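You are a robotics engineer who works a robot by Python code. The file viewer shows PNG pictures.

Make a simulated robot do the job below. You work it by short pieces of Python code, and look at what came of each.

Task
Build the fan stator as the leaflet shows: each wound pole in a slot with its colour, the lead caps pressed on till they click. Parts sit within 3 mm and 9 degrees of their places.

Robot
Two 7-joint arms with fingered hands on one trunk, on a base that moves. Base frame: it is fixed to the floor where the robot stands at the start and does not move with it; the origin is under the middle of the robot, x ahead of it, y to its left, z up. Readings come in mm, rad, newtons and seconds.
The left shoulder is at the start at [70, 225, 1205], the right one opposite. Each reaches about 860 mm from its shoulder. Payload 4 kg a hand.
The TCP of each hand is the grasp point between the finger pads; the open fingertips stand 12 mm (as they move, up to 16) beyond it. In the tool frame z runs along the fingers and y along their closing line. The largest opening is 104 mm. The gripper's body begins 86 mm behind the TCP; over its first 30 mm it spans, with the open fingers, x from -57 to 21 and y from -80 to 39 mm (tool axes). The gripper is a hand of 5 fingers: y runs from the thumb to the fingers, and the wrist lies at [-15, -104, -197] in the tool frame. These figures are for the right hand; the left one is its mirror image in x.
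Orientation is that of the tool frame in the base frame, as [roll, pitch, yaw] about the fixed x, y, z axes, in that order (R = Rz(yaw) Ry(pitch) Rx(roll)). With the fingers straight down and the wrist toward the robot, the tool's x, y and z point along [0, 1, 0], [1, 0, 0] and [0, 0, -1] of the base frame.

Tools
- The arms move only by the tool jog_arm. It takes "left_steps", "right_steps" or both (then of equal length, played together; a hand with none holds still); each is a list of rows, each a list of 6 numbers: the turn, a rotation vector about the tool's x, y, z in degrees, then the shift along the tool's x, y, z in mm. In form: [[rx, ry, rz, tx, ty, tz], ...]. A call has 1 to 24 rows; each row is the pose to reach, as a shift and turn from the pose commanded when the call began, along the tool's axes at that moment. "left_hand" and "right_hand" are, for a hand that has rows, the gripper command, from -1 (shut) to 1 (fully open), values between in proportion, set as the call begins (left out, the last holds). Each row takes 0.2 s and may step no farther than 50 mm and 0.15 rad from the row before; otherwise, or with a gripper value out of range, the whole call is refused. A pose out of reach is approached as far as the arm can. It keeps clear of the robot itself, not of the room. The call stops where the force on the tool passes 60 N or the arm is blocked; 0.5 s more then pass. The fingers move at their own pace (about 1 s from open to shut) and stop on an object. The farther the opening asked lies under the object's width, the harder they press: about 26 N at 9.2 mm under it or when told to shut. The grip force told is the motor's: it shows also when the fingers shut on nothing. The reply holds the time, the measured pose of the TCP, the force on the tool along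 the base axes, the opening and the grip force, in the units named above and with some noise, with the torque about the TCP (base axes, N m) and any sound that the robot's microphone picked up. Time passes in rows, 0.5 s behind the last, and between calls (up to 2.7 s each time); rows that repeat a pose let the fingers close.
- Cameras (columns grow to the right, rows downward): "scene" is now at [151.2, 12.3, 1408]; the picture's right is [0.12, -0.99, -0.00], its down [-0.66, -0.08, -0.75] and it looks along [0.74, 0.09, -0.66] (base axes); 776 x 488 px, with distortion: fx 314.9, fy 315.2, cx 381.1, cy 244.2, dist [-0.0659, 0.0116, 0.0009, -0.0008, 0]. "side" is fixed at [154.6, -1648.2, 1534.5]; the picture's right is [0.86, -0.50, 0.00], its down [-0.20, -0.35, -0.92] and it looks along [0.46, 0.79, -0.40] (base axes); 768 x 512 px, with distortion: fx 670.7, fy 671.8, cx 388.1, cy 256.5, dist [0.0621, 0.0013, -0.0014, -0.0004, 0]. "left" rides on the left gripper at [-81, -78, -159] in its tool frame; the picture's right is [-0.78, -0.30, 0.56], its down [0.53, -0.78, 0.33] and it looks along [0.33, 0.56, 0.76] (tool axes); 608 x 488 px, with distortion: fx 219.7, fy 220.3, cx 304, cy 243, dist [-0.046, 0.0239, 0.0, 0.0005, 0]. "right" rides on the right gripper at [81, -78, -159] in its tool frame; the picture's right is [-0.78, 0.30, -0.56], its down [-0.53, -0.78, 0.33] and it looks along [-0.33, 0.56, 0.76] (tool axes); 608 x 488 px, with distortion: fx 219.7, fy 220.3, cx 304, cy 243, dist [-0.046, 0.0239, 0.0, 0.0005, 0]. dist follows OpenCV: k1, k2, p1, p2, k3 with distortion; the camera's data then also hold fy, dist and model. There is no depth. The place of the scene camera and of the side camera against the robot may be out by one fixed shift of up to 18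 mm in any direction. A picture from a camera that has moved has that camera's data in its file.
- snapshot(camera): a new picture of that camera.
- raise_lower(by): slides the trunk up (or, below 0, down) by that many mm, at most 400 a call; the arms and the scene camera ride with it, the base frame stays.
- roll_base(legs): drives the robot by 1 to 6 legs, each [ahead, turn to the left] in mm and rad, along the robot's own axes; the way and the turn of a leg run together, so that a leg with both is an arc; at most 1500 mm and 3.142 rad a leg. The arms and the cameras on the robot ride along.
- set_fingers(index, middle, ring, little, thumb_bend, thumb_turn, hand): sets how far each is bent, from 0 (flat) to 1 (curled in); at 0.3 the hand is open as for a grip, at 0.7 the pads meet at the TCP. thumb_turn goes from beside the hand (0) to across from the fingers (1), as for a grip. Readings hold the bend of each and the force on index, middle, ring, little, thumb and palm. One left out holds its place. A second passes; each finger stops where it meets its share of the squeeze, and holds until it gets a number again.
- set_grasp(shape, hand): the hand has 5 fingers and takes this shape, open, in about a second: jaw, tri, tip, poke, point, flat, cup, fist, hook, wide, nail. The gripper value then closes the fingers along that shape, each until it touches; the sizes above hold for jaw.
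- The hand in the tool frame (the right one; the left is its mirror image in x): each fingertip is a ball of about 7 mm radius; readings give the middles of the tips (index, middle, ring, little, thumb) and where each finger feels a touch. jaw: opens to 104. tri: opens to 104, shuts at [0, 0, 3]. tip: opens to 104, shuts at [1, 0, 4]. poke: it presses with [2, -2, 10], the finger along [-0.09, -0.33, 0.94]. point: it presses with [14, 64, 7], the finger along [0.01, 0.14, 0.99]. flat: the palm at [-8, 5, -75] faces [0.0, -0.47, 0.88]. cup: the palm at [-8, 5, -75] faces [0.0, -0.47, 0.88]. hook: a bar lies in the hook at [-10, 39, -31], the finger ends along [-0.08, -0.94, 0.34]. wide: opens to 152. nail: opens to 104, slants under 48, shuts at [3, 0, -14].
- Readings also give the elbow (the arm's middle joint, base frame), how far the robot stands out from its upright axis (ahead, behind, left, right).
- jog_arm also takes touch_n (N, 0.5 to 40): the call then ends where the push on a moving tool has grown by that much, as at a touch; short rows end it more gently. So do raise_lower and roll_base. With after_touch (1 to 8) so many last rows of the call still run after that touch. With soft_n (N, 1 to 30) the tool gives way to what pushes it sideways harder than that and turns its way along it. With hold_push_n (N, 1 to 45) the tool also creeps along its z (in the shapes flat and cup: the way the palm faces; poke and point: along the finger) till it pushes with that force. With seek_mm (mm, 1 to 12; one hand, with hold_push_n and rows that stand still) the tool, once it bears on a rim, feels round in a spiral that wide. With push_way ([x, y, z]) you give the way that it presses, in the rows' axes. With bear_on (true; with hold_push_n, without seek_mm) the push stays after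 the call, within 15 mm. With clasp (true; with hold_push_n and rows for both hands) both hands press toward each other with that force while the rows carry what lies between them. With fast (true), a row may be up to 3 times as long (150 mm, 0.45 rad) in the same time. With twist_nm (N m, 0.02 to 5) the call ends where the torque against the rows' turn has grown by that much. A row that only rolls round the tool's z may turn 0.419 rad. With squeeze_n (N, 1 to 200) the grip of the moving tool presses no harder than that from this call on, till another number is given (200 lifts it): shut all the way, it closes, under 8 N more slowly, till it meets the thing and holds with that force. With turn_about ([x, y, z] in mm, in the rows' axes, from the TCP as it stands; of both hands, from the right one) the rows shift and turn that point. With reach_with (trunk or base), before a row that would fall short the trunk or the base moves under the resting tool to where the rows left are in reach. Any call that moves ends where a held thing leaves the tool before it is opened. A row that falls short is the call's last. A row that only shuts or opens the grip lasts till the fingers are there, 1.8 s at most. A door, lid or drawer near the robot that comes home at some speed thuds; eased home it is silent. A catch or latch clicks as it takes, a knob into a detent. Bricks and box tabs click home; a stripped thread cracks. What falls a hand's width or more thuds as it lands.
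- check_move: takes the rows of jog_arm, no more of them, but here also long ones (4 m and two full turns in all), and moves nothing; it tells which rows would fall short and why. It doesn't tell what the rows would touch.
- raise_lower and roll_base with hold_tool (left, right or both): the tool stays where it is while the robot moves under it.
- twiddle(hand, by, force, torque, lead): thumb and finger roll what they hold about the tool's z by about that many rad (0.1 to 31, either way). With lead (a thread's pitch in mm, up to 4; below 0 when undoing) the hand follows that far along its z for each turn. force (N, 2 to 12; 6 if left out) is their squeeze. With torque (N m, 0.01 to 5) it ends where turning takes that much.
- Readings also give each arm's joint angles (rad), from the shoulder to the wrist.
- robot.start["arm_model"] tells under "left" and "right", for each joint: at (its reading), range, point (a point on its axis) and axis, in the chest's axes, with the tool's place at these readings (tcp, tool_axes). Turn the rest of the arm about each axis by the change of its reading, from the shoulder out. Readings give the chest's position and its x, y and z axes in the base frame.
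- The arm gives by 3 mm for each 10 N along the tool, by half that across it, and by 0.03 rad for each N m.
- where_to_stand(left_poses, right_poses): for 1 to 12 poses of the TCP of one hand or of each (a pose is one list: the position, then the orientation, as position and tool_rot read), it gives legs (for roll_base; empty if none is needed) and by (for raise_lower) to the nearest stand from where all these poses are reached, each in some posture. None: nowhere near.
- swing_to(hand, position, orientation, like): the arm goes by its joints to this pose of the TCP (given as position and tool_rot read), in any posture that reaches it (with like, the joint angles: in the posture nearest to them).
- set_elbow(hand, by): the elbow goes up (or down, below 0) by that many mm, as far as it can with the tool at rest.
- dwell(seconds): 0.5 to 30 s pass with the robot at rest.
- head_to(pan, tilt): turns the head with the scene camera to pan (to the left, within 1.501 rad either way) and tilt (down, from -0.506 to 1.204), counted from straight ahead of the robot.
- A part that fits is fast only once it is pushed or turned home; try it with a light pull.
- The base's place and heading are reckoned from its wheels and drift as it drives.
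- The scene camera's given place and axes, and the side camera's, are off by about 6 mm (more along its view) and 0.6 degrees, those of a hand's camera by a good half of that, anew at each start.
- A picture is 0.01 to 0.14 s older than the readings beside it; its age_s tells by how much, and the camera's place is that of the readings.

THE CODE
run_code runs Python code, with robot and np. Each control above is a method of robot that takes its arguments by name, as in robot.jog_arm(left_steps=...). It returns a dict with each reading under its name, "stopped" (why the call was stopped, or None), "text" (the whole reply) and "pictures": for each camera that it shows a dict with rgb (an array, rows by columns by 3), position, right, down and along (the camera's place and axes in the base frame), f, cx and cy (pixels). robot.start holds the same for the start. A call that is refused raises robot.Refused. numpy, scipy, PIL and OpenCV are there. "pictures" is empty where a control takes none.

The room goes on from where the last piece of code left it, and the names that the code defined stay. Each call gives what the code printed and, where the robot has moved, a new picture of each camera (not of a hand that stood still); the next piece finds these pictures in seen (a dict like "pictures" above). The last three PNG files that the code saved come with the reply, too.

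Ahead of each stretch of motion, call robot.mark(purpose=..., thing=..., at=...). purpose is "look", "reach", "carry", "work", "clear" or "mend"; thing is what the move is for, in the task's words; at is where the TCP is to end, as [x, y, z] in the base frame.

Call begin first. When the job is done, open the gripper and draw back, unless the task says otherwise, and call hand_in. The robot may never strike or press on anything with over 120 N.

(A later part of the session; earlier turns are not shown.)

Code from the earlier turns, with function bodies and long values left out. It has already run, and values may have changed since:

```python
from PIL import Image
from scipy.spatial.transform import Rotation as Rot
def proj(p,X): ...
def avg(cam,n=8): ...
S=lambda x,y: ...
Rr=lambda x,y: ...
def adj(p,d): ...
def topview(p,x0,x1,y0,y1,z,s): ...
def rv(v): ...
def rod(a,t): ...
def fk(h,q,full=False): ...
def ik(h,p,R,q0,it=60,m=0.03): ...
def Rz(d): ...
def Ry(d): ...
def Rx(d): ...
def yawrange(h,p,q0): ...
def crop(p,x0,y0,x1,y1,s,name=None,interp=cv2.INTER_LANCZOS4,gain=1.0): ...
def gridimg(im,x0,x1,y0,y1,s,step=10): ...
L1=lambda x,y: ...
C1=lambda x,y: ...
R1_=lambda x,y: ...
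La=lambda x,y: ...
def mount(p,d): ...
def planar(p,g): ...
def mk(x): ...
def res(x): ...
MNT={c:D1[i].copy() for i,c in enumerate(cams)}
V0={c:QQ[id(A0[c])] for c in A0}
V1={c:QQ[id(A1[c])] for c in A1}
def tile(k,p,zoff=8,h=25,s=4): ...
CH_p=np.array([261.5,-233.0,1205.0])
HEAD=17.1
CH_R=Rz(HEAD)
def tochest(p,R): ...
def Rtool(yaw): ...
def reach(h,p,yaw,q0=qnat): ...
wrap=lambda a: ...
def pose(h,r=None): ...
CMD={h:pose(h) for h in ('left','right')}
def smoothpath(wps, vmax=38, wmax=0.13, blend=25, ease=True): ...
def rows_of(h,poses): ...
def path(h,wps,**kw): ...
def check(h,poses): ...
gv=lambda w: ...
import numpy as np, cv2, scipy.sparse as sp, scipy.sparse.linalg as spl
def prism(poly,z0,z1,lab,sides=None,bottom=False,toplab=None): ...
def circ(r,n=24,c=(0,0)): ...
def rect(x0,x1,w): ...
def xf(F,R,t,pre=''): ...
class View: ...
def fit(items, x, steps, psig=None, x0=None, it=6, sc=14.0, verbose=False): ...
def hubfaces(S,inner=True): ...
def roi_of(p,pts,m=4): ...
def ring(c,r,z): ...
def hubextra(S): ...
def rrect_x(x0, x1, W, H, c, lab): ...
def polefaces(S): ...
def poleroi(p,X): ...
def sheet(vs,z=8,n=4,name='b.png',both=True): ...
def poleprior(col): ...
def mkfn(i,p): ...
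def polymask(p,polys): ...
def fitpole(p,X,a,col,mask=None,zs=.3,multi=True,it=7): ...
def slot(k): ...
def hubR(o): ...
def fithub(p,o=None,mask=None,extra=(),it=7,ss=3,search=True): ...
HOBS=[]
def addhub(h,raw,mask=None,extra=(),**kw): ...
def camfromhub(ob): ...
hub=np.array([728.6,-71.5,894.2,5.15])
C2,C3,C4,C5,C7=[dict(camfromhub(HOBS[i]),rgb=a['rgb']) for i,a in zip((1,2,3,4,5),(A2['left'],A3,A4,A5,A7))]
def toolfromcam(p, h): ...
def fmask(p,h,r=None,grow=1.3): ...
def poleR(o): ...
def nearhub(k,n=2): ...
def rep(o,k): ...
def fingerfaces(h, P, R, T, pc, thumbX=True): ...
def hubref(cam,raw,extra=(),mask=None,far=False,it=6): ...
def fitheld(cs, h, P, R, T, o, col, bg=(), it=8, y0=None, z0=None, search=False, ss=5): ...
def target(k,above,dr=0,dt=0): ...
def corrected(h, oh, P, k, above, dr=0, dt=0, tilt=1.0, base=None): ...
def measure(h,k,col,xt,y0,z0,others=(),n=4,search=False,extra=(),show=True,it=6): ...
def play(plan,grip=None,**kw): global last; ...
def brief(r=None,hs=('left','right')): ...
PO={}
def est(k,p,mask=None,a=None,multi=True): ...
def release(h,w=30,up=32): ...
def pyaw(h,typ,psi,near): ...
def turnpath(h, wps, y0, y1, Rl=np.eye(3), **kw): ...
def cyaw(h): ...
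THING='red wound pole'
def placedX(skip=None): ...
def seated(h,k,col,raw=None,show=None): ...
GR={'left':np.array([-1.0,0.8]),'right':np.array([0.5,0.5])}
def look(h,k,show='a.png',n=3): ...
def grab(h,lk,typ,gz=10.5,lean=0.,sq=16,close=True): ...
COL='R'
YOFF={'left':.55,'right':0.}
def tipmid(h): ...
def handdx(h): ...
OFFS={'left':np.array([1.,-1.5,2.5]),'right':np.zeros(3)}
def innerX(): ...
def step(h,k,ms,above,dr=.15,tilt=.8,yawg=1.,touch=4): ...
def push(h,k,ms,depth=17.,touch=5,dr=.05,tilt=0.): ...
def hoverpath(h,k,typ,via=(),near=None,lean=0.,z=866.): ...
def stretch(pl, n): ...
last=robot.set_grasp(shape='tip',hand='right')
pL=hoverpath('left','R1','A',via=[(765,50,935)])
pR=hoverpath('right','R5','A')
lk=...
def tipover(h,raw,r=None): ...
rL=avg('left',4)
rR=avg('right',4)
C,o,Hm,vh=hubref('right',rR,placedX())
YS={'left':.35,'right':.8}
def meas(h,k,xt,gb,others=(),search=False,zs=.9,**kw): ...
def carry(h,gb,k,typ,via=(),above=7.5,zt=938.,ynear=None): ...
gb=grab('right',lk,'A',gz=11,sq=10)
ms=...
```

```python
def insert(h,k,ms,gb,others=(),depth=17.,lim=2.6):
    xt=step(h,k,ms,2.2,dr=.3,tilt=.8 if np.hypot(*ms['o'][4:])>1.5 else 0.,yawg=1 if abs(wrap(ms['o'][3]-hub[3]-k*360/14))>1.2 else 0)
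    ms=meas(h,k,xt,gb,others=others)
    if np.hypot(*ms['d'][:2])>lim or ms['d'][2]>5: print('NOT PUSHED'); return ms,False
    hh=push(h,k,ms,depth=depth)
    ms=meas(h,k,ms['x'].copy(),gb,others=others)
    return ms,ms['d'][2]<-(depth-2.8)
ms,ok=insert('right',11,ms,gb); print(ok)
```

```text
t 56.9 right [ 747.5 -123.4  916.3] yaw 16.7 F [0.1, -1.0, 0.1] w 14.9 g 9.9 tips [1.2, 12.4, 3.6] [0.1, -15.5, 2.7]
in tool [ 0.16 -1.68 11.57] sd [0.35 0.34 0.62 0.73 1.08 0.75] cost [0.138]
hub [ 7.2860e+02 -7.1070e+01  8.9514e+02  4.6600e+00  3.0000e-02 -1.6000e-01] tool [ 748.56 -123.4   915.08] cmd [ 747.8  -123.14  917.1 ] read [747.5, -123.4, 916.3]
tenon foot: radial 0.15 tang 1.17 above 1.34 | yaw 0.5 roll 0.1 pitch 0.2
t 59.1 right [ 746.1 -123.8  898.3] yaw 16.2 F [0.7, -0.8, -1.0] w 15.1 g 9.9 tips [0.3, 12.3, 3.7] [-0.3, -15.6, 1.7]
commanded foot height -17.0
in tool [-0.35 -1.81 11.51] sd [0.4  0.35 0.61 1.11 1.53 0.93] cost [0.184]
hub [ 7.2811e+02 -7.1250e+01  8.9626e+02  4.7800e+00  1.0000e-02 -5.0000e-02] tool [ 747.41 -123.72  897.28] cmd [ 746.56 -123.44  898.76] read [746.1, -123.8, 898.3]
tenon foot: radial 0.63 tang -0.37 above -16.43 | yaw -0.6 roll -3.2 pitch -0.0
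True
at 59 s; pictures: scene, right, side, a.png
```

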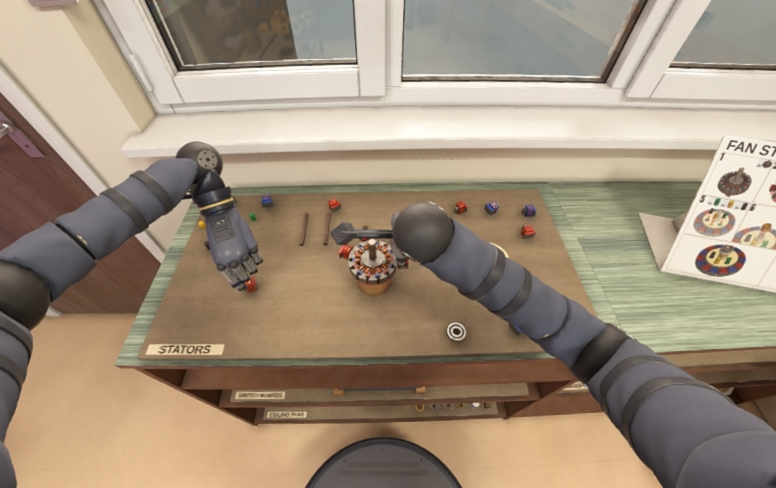

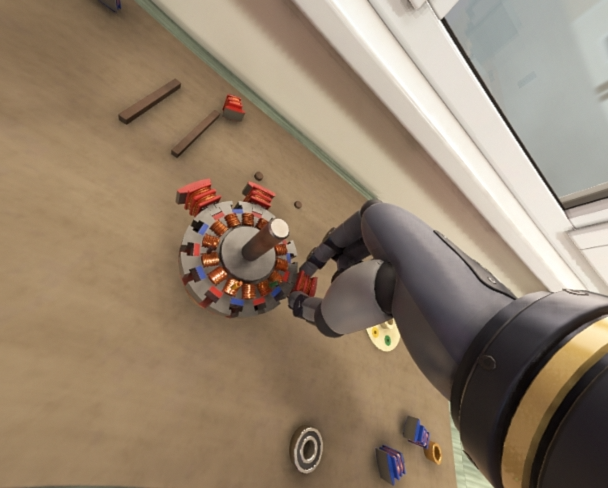

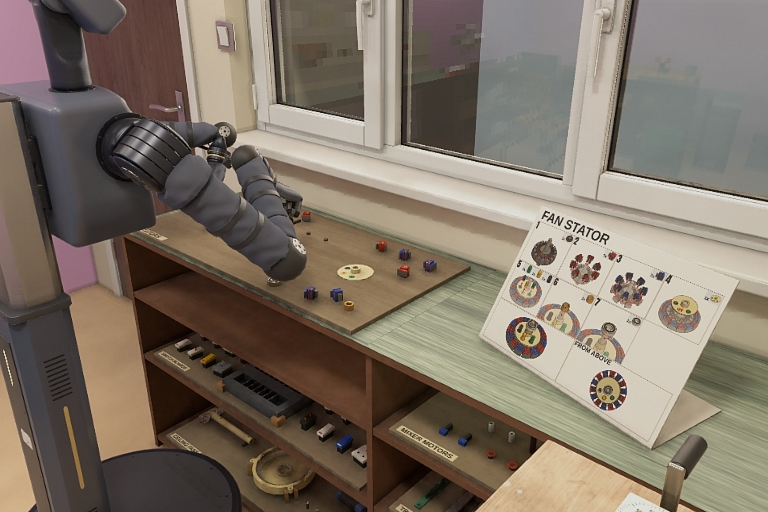

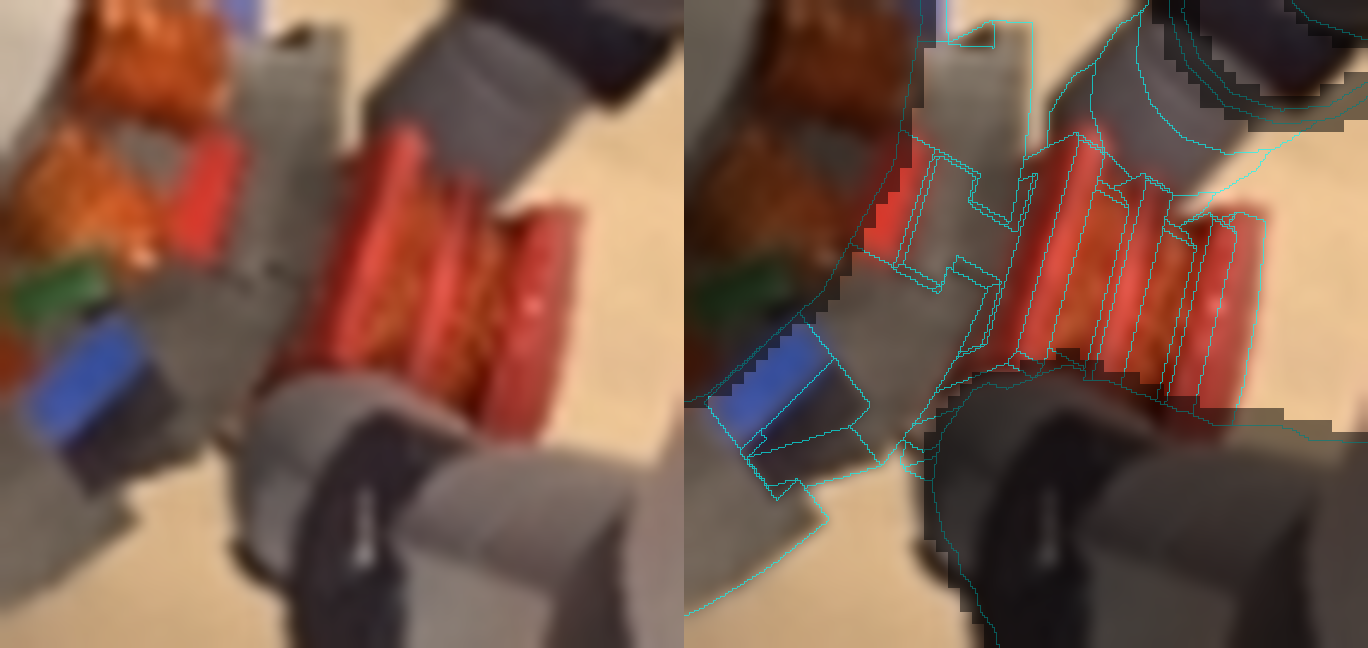

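```python
release('right'); x,CR=seated('right',11,'R')
def lineover(p,lines,box,s):
    im=crop(p,*box,s)
    for (nn,z,c) in lines:
        X=np.array([CH_p*[1,1,0]+CH_R@[nn,y,z] for y in np.arange(-900,800,25)]); X=X[(X-p['position'])@p['along']>0.45*np.linalg.norm(X-p['position'],axis=1)]
        uv=(proj(p,X)-box[:2]+.5)*s-.5
        for a,b in zip(uv[:-1:2],uv[1::2]): cv2.line(im,tuple(a.round().astype(int)),tuple(b.round().astype(int)),c,1)
    return im
Ls=[(760,973,(255,0,0)),(760,945,(0,0,255))]
Image.fromarray(np.vstack([lineover(V1['scene'],Ls,(110,100,710,200),2.2)[:,:1320],lineover(V0['side'],Ls,(200,110,560,260),3.67)[:,:1320]])).save('a.png')
Image.fromarray(np.hstack([lineover(C7,Ls,(0,0,420,330),1.7),lineover(V1['left'],Ls,(230,0,608,330),1.7)])).save('b.png')
```

```text
hub [ 7.2767e+02 -6.9950e+01  8.9548e+02  4.6600e+00  7.0000e-02  1.3000e-01] seated offset rad/tan/up [ 0.32  0.06 -0.93] ang [ 0.3 -0.2  2.2] cost 0.188
at 61 s; pictures: scene, right, side, a.png, b.png
```

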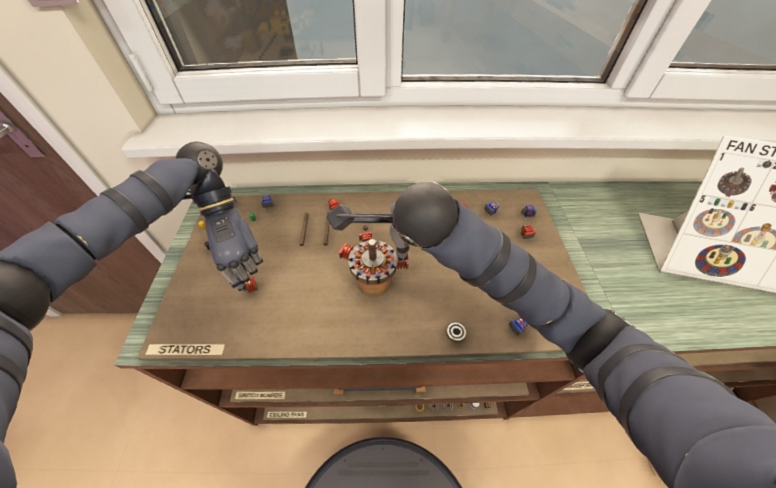

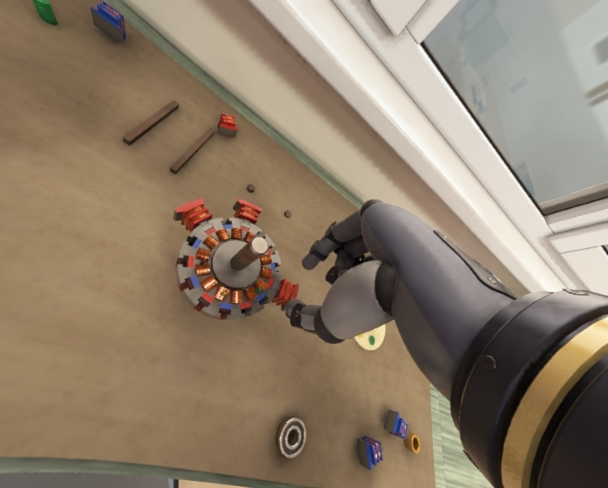

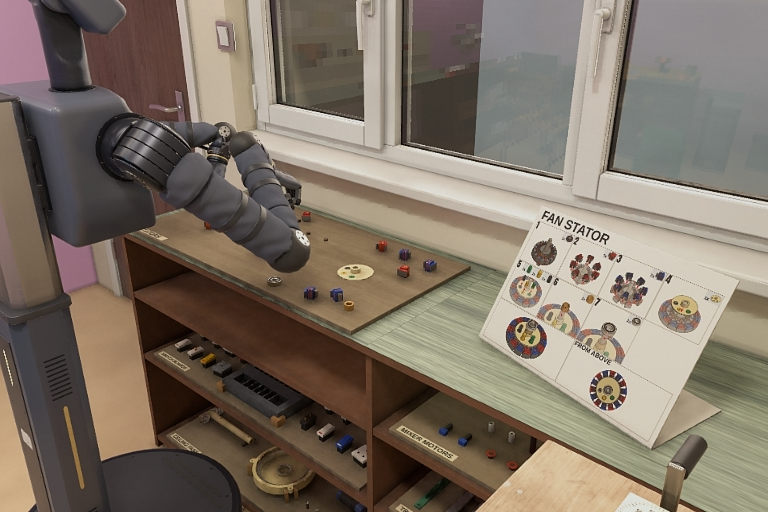

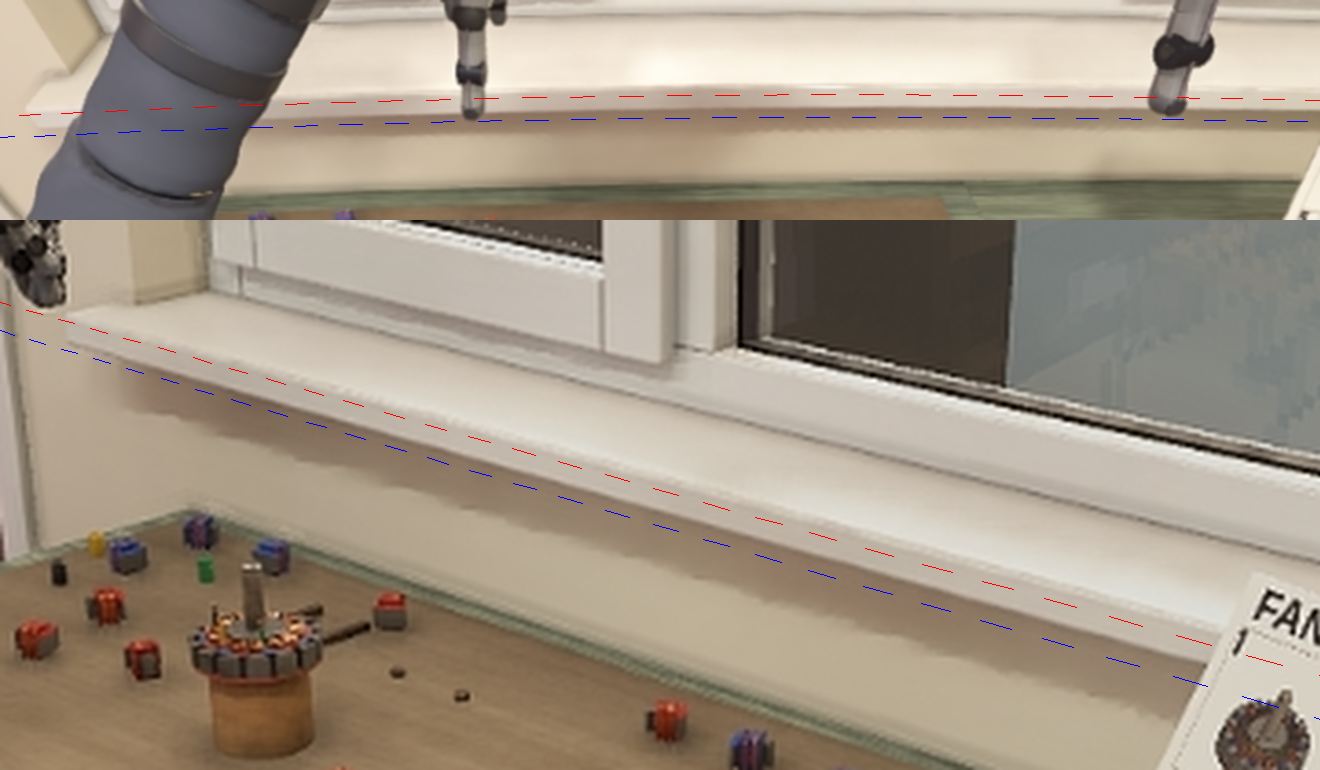

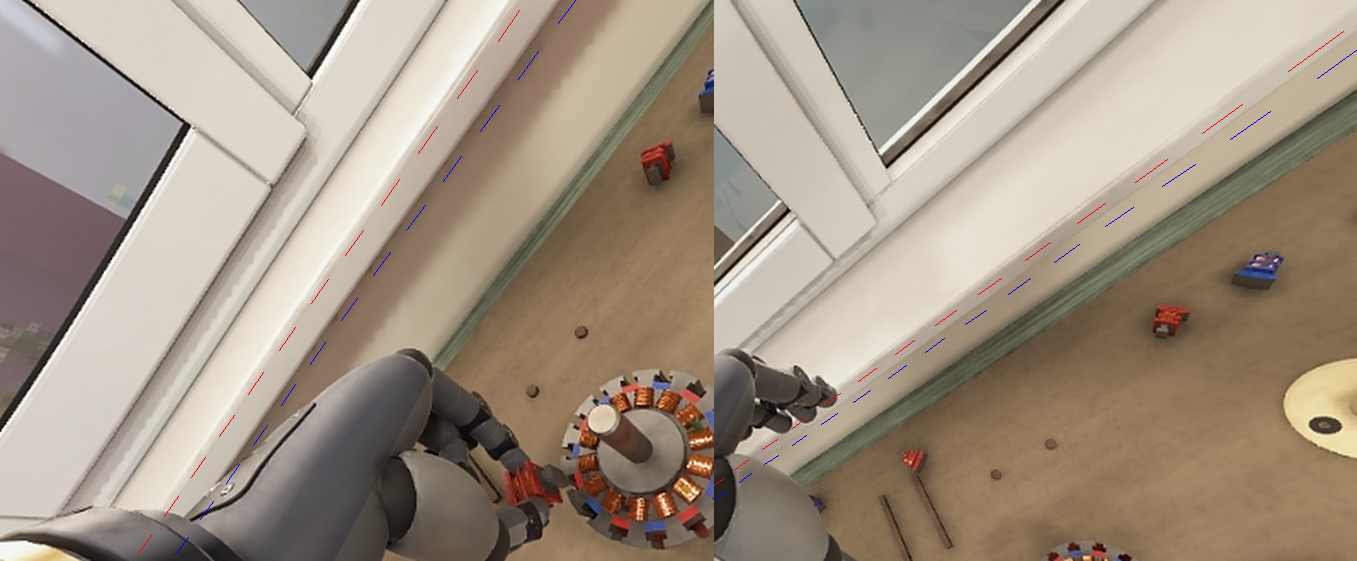

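```python
HP=np.array([(10,30,-88,12),(5,42,-48,9),(-10,30,-88,11),(-28,28,-88,11),(-46,24,-90,11),(-10,35,-42,9),(-28,33,-44,9),(-44,28,-52,9),(-9,8,-38,8),(-26,6,-44,8),(-40,4,-50,8),(-37,-8,-62,7),
 (-35,-5,-115,22),(0,-5,-115,22),(-15,-60,-150,40),(-15,-104,-197,48),(81,-78,-159,28),(0,-40,-55,13)],float)
def clear_of(h,poses):
    ds=[];dh=[]
    for p,R in poses:
        q=HP[:,:3]*[1 if h=='right' else -1,1,1]; X=p+q@R.T; n_=(X-CH_p)@CH_R[:,0]
        ds.append((np.hypot(np.maximum(765-n_,0),np.maximum(np.maximum(948-X[:,2],X[:,2]-978),0))-HP[:,3]).min())
        dh.append((np.hypot(np.maximum(np.hypot(*(X[:,:2]-hub[:2]).T)-7.5,0),np.maximum(X[:,2]-948.5,0))-HP[:,3]).min())
    return round(float(min(ds)),1),round(float(min(dh)),1)
_check=check
def check(h,poses):
    r=_check(h,poses); c=clear_of(h,poses); print('  clearance sill, shaft',c)
    if min(c)<4: r=dict(r,text='TOO CLOSE '+r['text'])
    return r
pR=hoverpath('right','R6','A',via=[(790,-150,932)],z=864)
lk=look('left','R1',show='b.png')
if pR and lk['cost']<.25:
    robot.mark(purpose='reach',thing=THING,at=[float(PO['R6'][0]),float(PO['R6'][1]),838.0])
    play({'right':pR},{'right':gv(34)}); brief(hs=['right'])
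    gb=grab('left',lk,'A',gz=10.5,sq=10)
    if gb:
        xt=carry('left',gb,5,'A',via=[(640,110,905)],ynear=40)
        if xt is not None: ms=meas('left',5,xt,gb,search=True)
```

```text
clearance sill, shaft (12.9, 64.8)
right R6 yaw 51 9 every row is in reach
R1 was [636.9 171.5 826.1 -48.3] now [637.17 170.76 825.92 -48.91] cost 0.084 tool [634.5 174.  864.7]
t 63.6 right [ 983.7 -213.9  864.1] yaw 51.0 F [-0.3, -0.5, -0.8] w 34.3 g 0.0 tips [0.0, 24.4, 4.7] [0.8, -24.4, 2.7]
before closing, pole in tool [-2.39  0.9  10.09] wanted [-1.   0.8 10.5] cost 0.149
t 66.2 left [640.4 170.2 836.8] yaw -138.6 F [0.6, 0.5, 0.4] w 17.2 g 10.2 tips [0.6, 15.0, 3.3] [-0.4, -14.3, 3.8]
  clearance sill, shaft (151.7, 50.1)
left hand would fall short: row 23, 24 (row 23: joint 6, 7 at its end (1 is at the shoulder); short by 2.0 mm and 1.466 rad; another posture of the arm reaches the last pose; with reach_with the robot looks for a place from which the rows are in reach)
left fingertips at the last pose, as now bent (base frame): [[699.0, -20.0, 918.0], [680.0, -26.0, 970.0], [666.0, -18.0, 979.0], [657.0, -11.0, 985.0], [679.0, -41.0, 918.0]]
at 66 s; pictures: scene, right, left, side, b.png
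```

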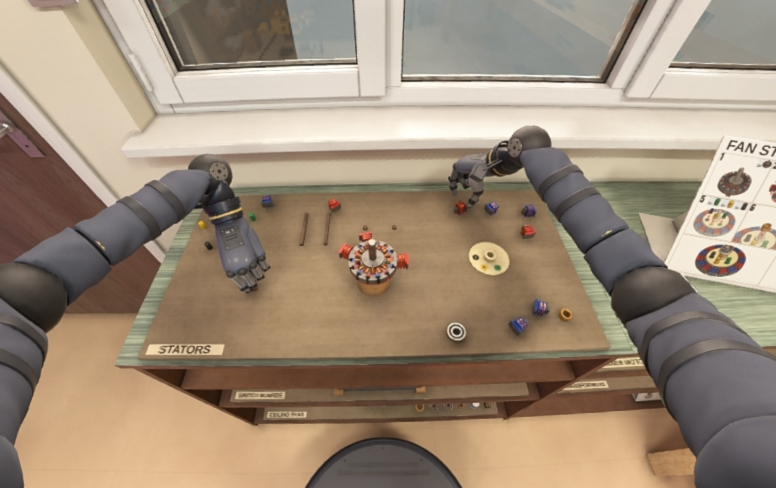

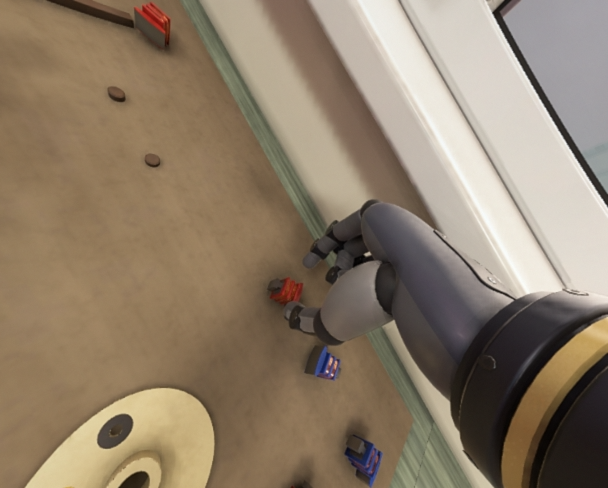

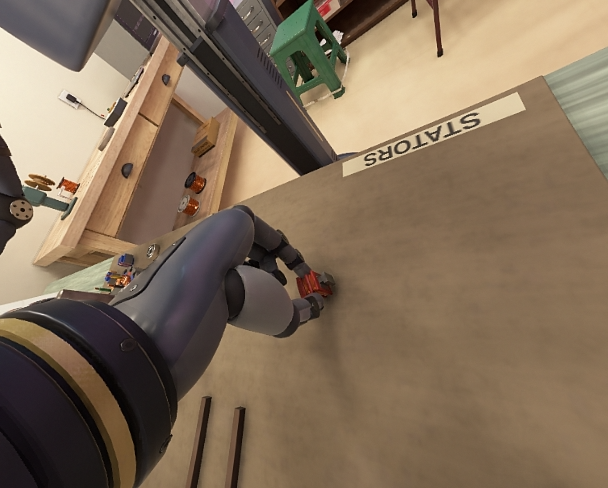

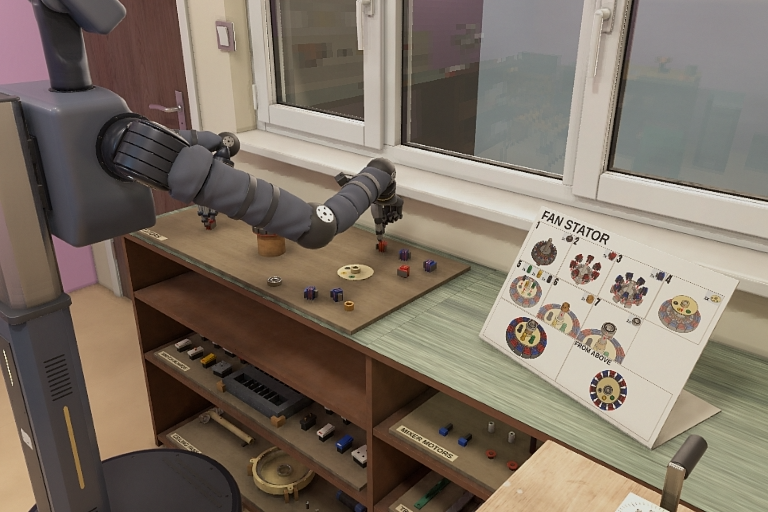

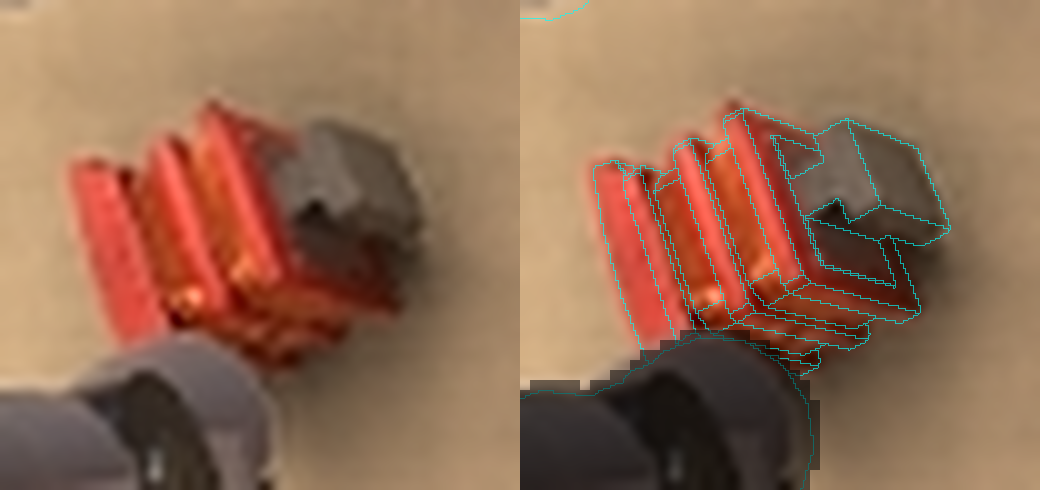

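```python
def rows_of(h,poses):
    p0,R0=CMD[h]; out=[]; prev=np.zeros(3)
    for p,R in poses:
        w=Rot.from_matrix(R0.T@R).as_rotvec(); n_=np.linalg.norm(w)
        if n_>1e-6:
            w2=w*(1-2*np.pi/n_)
            if np.linalg.norm(w2-prev)<np.linalg.norm(w-prev): w=w2
        prev=w; out.append([*map(float,np.degrees(w)),*map(float,R0.T@(p-p0))])
    return out
def carry(h,gb,k,typ,via=(),above=7.5,zt=938.,ynear=None,lift=(0,0,42),wmax=.135,vmax=32):
    a=hub[3]+k*360/14; y=pyaw(h,typ,a+(1.5 if h=='left' else -1.5),HEAD+(-20 if h=='left' else 20) if ynear is None else ynear); Rl=Ry(gb['lean']); Rd=Rtool(y)@Rl
    X,_=target(k,above,dr=.4); rel=gb['rel'].copy(); rel[1]=tipmid(h)+YOFF[h]; Pd=X-Rd@rel+OFFS[h]
    p0=CMD[h][0]; wps=[p0+lift]+[np.array(v,float) for v in via]; prev=wps[-1]; d=prev[:2]-Pd[:2]; d/=np.linalg.norm(d)
    wps+=[np.r_[Pd[:2]+d*min(55,np.linalg.norm(prev[:2]-Pd[:2])*.45),max(zt,Pd[2]+16)],Pd+[0,0,13],Pd]
    pl=turnpath(h,wps,cyaw(h),y,Rl,vmax=vmax,wmax=wmax,blend=14); t=check(h,pl)['text']; print(len(pl),'rows')
    if not t.startswith('every row'): print(t); return None
    robot.mark(purpose='carry',thing=THING,at=[float(v) for v in Pd-[0,0,16+above]])
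    T0=np.array(last[h+'_fingertips']); play({h:pl},**({'fast':True} if wmax>.148 else {})); brief(hs=[h]); T1=np.array(last[h+'_fingertips'])
    rel[0]+=(T1[0,0]+T1[4,0]-T0[0,0]-T0[4,0])/2; rel[1]=tipmid(h)+YOFF[h]
    return np.r_[rel,a,0,0]
xt=carry('left',gb,5,'A',via=[(640,110,905)],ynear=40,wmax=.147,vmax=40)
if xt is not None: ms=meas('left',5,xt,gb,search=True)
```

```text
clearance sill, shaft (153.8, 50.1)
24 rows
t 71.5 left [689.9 -30.3 921.4] yaw 45.4 F [-0.3, 0.3, -0.5] w 17.0 g 10.1 tips [-0.3, 14.7, 3.5] [-0.4, -14.3, 3.8]
in tool [-2.4   1.12  9.57] sd [0.22 0.22 0.43 0.69 0.85 0.5 ] cost [0.236]
hub [ 7.2765e+02 -7.1330e+01  8.9449e+02  5.1500e+00  2.1000e-01  9.0000e-02] tool [687.8  -29.63 920.15] cmd [689.37 -32.81 921.29] read [689.9, -30.3, 921.4]
tenon foot: radial 0.97 tang -1.10 above 8.24 | yaw 2.0 roll 0.8 pitch -0.7
at 71 s; pictures: scene, left, side, a.png
```

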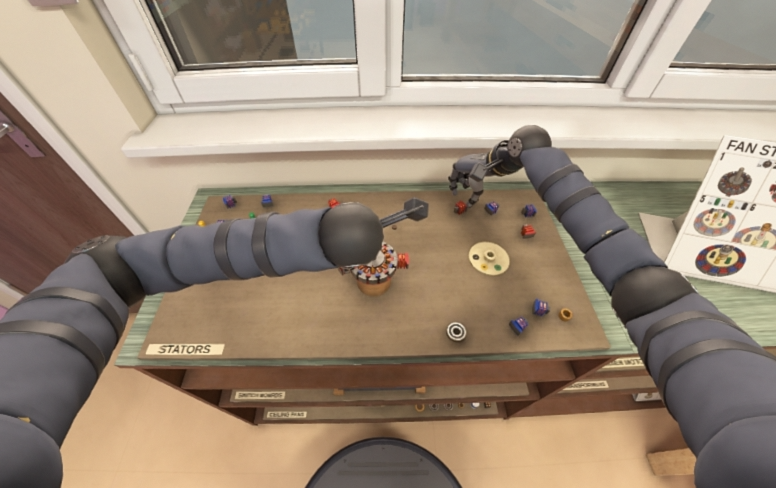

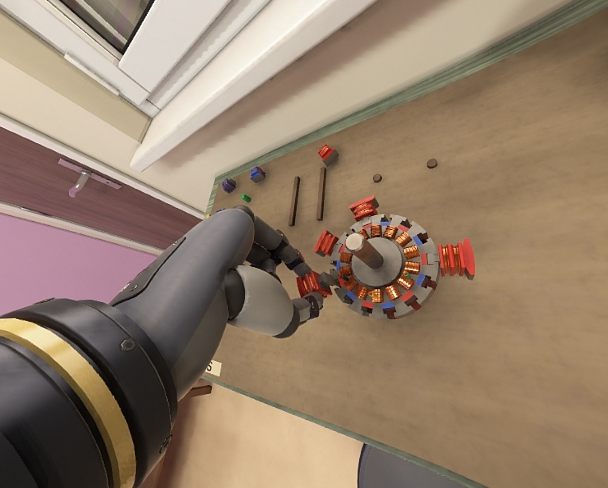

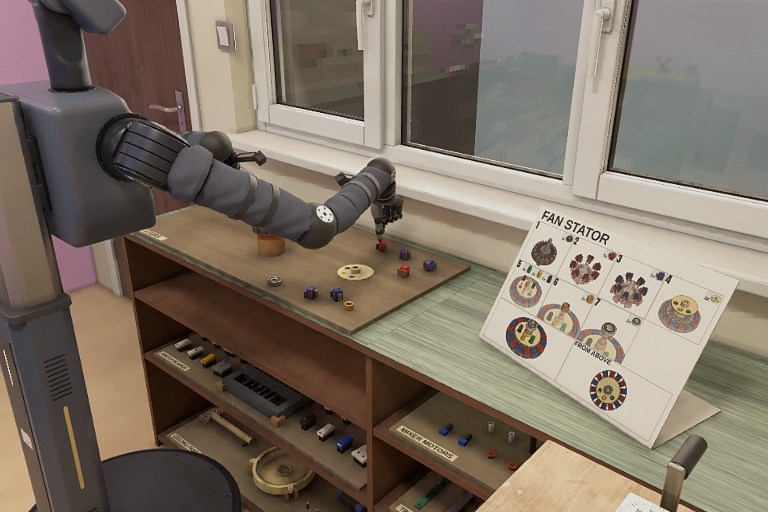

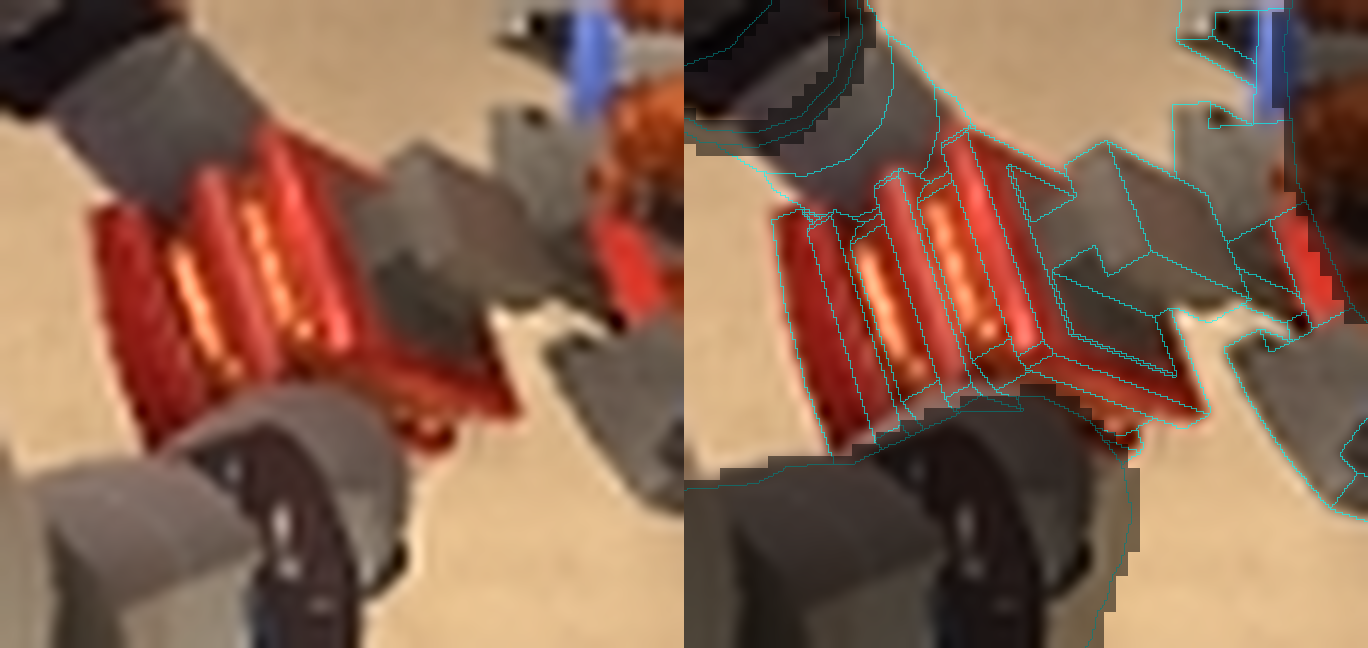

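```python
ms,ok=insert('left',5,ms,gb); print(ok)
if ok:
    release('left'); x,C=seated('left',5,'R')
    vB=[est('B3',C),]; 
    pL=hoverpath('left','R4','B',via=[(720,20,935)],lean=15,z=862)
    if pL:
        robot.mark(purpose='reach',thing=THING,at=[float(PO['R4'][0]),float(PO['R4'][1]),837.0])
        play({'left':pL},{'left':gv(34)}); brief(hs=['left'])
        lk=look('right','R6',show='b.png')
```

```text
t 72.6 left [690.6 -33.  913.9] yaw 43.2 F [-1.0, -0.6, -0.5] w 17.0 g 9.9 tips [-0.3, 14.7, 3.5] [-0.4, -14.3, 3.8]
in tool [-2.55  0.99  9.35] sd [0.26 0.24 0.46 0.71 0.86 0.6 ] cost [0.231]
hub [ 7.2814e+02 -7.1950e+01  8.9498e+02  5.1200e+00  2.8000e-01  9.0000e-02] tool [687.83 -31.77 913.19] cmd [689.42 -33.62 915.25] read [690.6, -33.0, 913.9]
tenon foot: radial -0.83 tang 1.34 above 1.56 | yaw -0.5 roll 1.1 pitch -0.4
t 74.7 left [689.1 -30.8 897.9] yaw 43.6 F [-0.4, -1.5, 0.7] w 16.7 g 9.5 tips [-0.3, 14.7, 3.5] [-0.4, -14.3, 3.8]
commanded foot height -17.0
in tool [-2.86  0.91  9.26] sd [0.31 0.24 0.51 0.82 1.13 0.69] cost [0.247]
hub [ 7.2815e+02 -7.1960e+01  8.9444e+02  5.0500e+00  2.8000e-01  1.9000e-01] tool [687.83 -30.29 895.36] cmd [689.71 -32.13 896.69] read [689.1, -30.8, 897.9]
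tenon foot: radial -0.52 tang 0.29 above -15.34 | yaw -0.3 roll 0.9 pitch 3.0
True
hub [ 7.2750e+02 -7.1010e+01  8.9468e+02  5.0500e+00  9.0000e-02  7.0000e-02] seated offset rad/tan/up [ 0.05 -0.01  0.04] ang [-0.2  0.3  2.4] cost 0.274
B3 [ 872.1  264.5  826.1 -149.5] 0.139
  clearance sill, shaft (12.8, 57.2)
left R4 yaw -34 11 every row is in reach
t 79.8 left [904.9  92.7 861.8] yaw -33.6 F [-0.1, 0.0, 0.7] w 34.7 g 0.1 tips [-0.2, 24.0, 4.1] [-1.0, -25.3, 3.0]
R6 was [ 983.7 -215.3  826.1  -39.1] now [ 984.63 -216.03  826.03  -40.6 ] cost 0.035 tool [ 984.4 -215.   864. ]
at 80 s; pictures: scene, left, side, a.png, b.png
```

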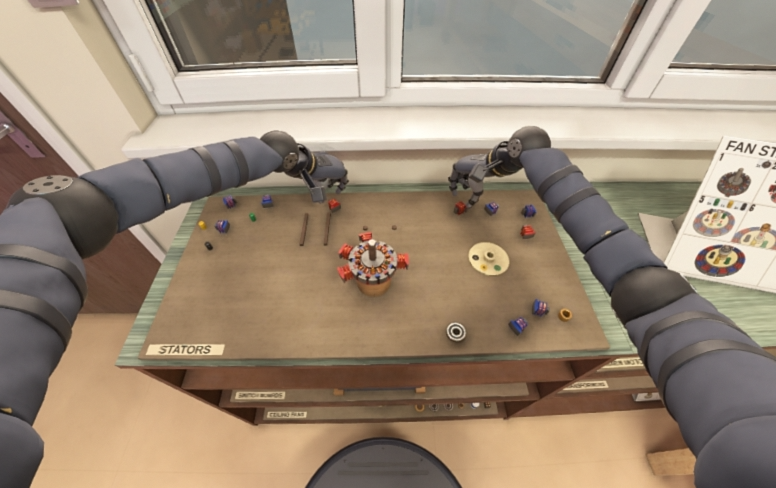

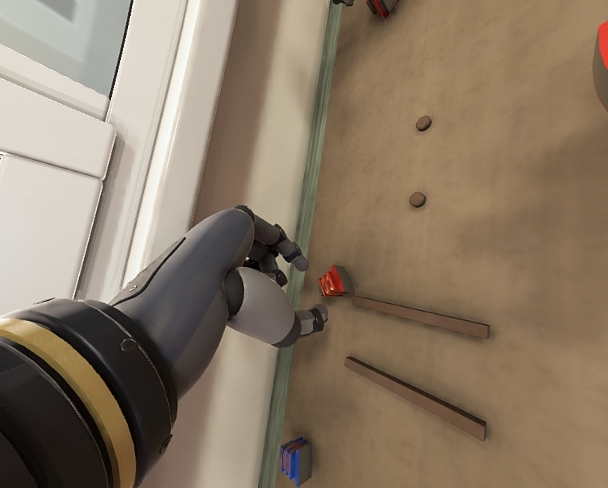

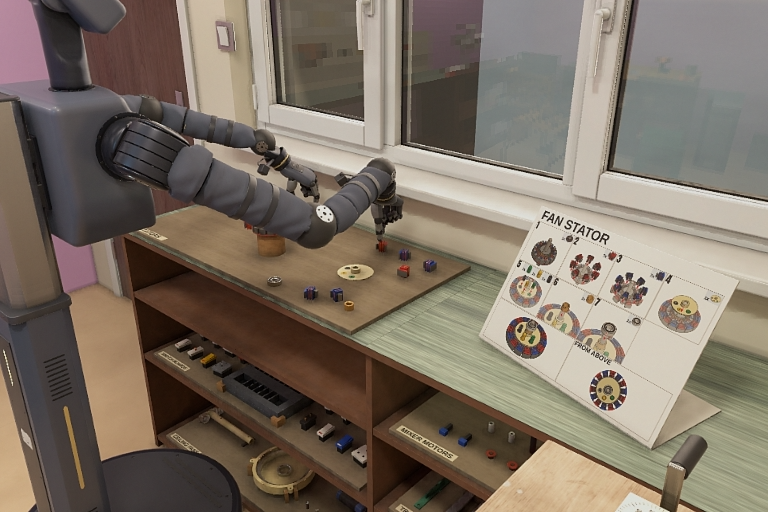

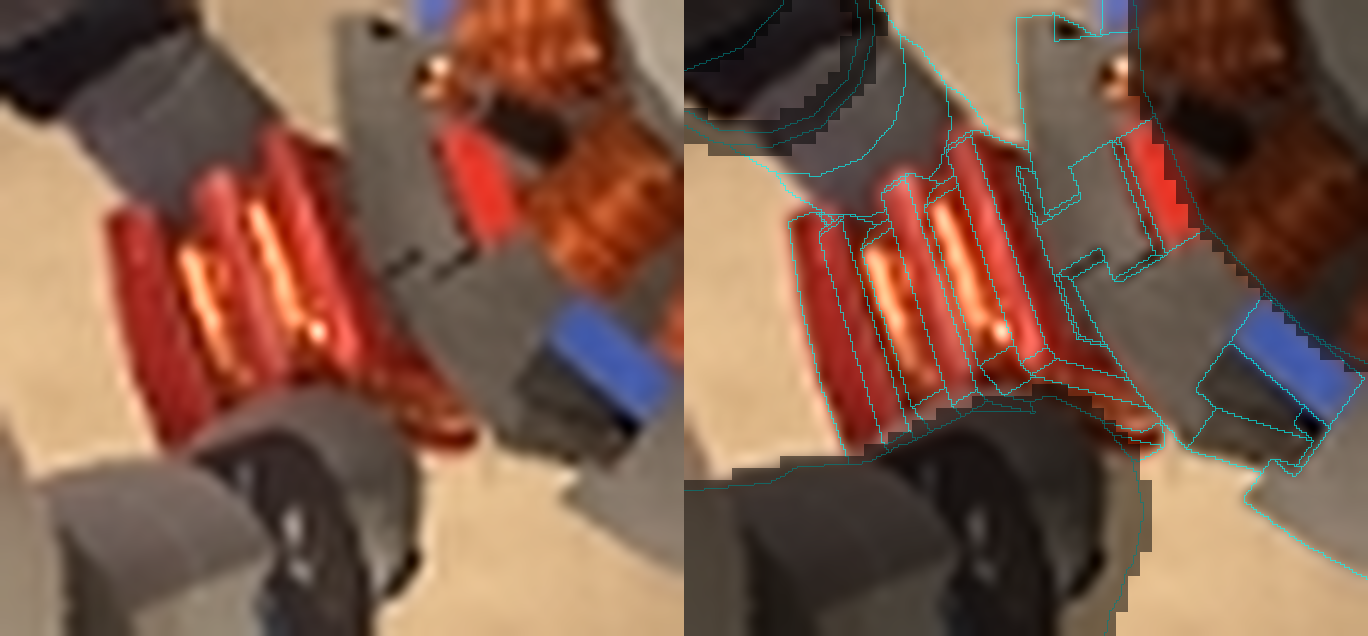

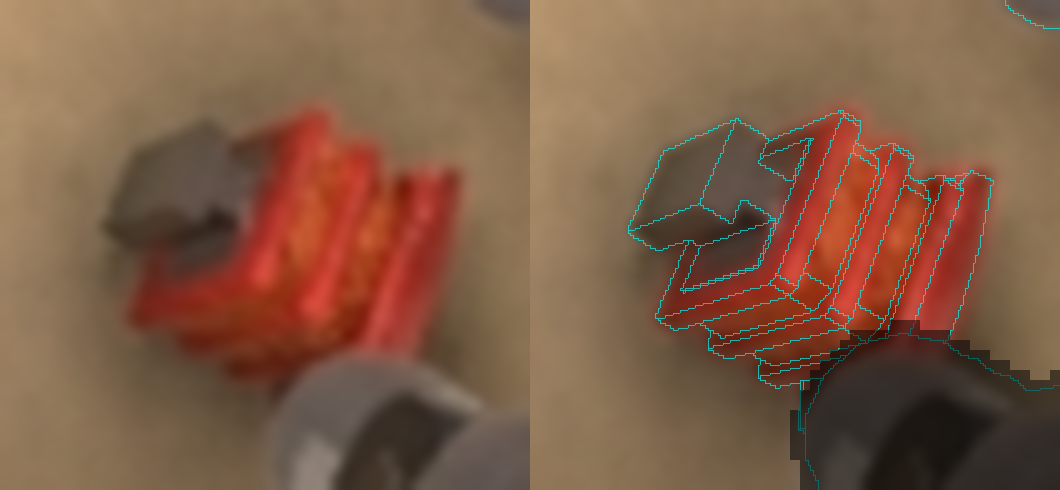

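```python
gb=grab('right',lk,'A',gz=11.8,sq=10); ok=False
if gb:
    xt=carry('right',gb,13,'A',lift=(-12,-3,42))
    if xt is not None:
        ms=meas('right',13,xt,gb,search=True)
        if np.hypot(*ms['d'][:2])<7 and ms['vv'][0].cost<.35: ms,ok=insert('right',13,ms,gb)
print(ok)
```

```text
before closing, pole in tool [ 1.6  -0.93  9.8 ] wanted [ 1.3 -0.2 11.8] cost 0.052
t 82.1 right [ 984.4 -216.3  836.9] yaw 49.5 F [0.2, -1.1, 0.5] w 15.3 g 9.9 tips [1.2, 12.3, 3.5] [0.3, -17.1, 2.3]
  clearance sill, shaft (17.7, 52.6)
11 rows
t 84.8 right [783.6 -89.  920.2] yaw 68.0 F [-0.8, -0.3, -0.1] w 11.8 g 10.6 tips [1.2, 12.3, 3.5] [0.3, -17.1, 2.3]
in tool [ 1.81 -3.51 10.4 ] sd [0.3  0.31 0.62 0.8  0.91 0.63] cost [0.205]
hub [ 7.2700e+02 -7.2210e+01  8.9601e+02  4.7300e+00  1.2000e-01 -1.1000e-01] tool [783.88 -88.03 918.83] cmd [783.11 -89.11 920.5 ] read [783.6, -89.0, 920.2]
tenon foot: radial 0.47 tang 0.63 above 6.34 | yaw -0.8 roll -0.1 pitch 0.4
t 85.9 right [784.3 -89.1 914.6] yaw 68.0 F [-0.1, -0.6, -1.4] w 11.8 g 9.4 tips [1.2, 12.3, 3.5] [0.3, -17.1, 2.3]
in tool [ 1.78 -3.52 10.33] sd [0.32 0.33 0.62 0.83 0.9  0.76] cost [0.222]
hub [ 7.2798e+02 -7.2050e+01  8.9559e+02  4.7400e+00  1.1000e-01 -3.0000e-02] tool [783.82 -88.81 914.19] cmd [782.73 -89.64 916.36] read [784.3, -89.1, 914.6]
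tenon foot: radial 0.76 tang -0.16 above 1.70 | yaw -0.8 roll -0.5 pitch 0.2
t 88.0 right [782.3 -89.4 898.4] yaw 68.4 F [-0.2, -1.4, 0.2] w 11.8 g 10.0 tips [1.2, 12.3, 3.5] [0.3, -17.1, 2.3]
commanded foot height -17.0
in tool [ 1.56 -3.64 10.36] sd [0.43 0.39 0.68 1.07 1.43 1.2 ] cost [0.182]
hub [ 7.2723e+02 -7.2060e+01  8.9625e+02  4.7300e+00  2.0000e-01  8.0000e-02] tool [782.82 -88.08 896.89] cmd [782.15 -89.08 897.66] read [782.3, -89.4, 898.4]
tenon foot: radial -0.32 tang -0.69 above -15.35 | yaw 0.9 roll -2.8 pitch 1.3
True
at 88 s; pictures: scene, right, side, a.png
```

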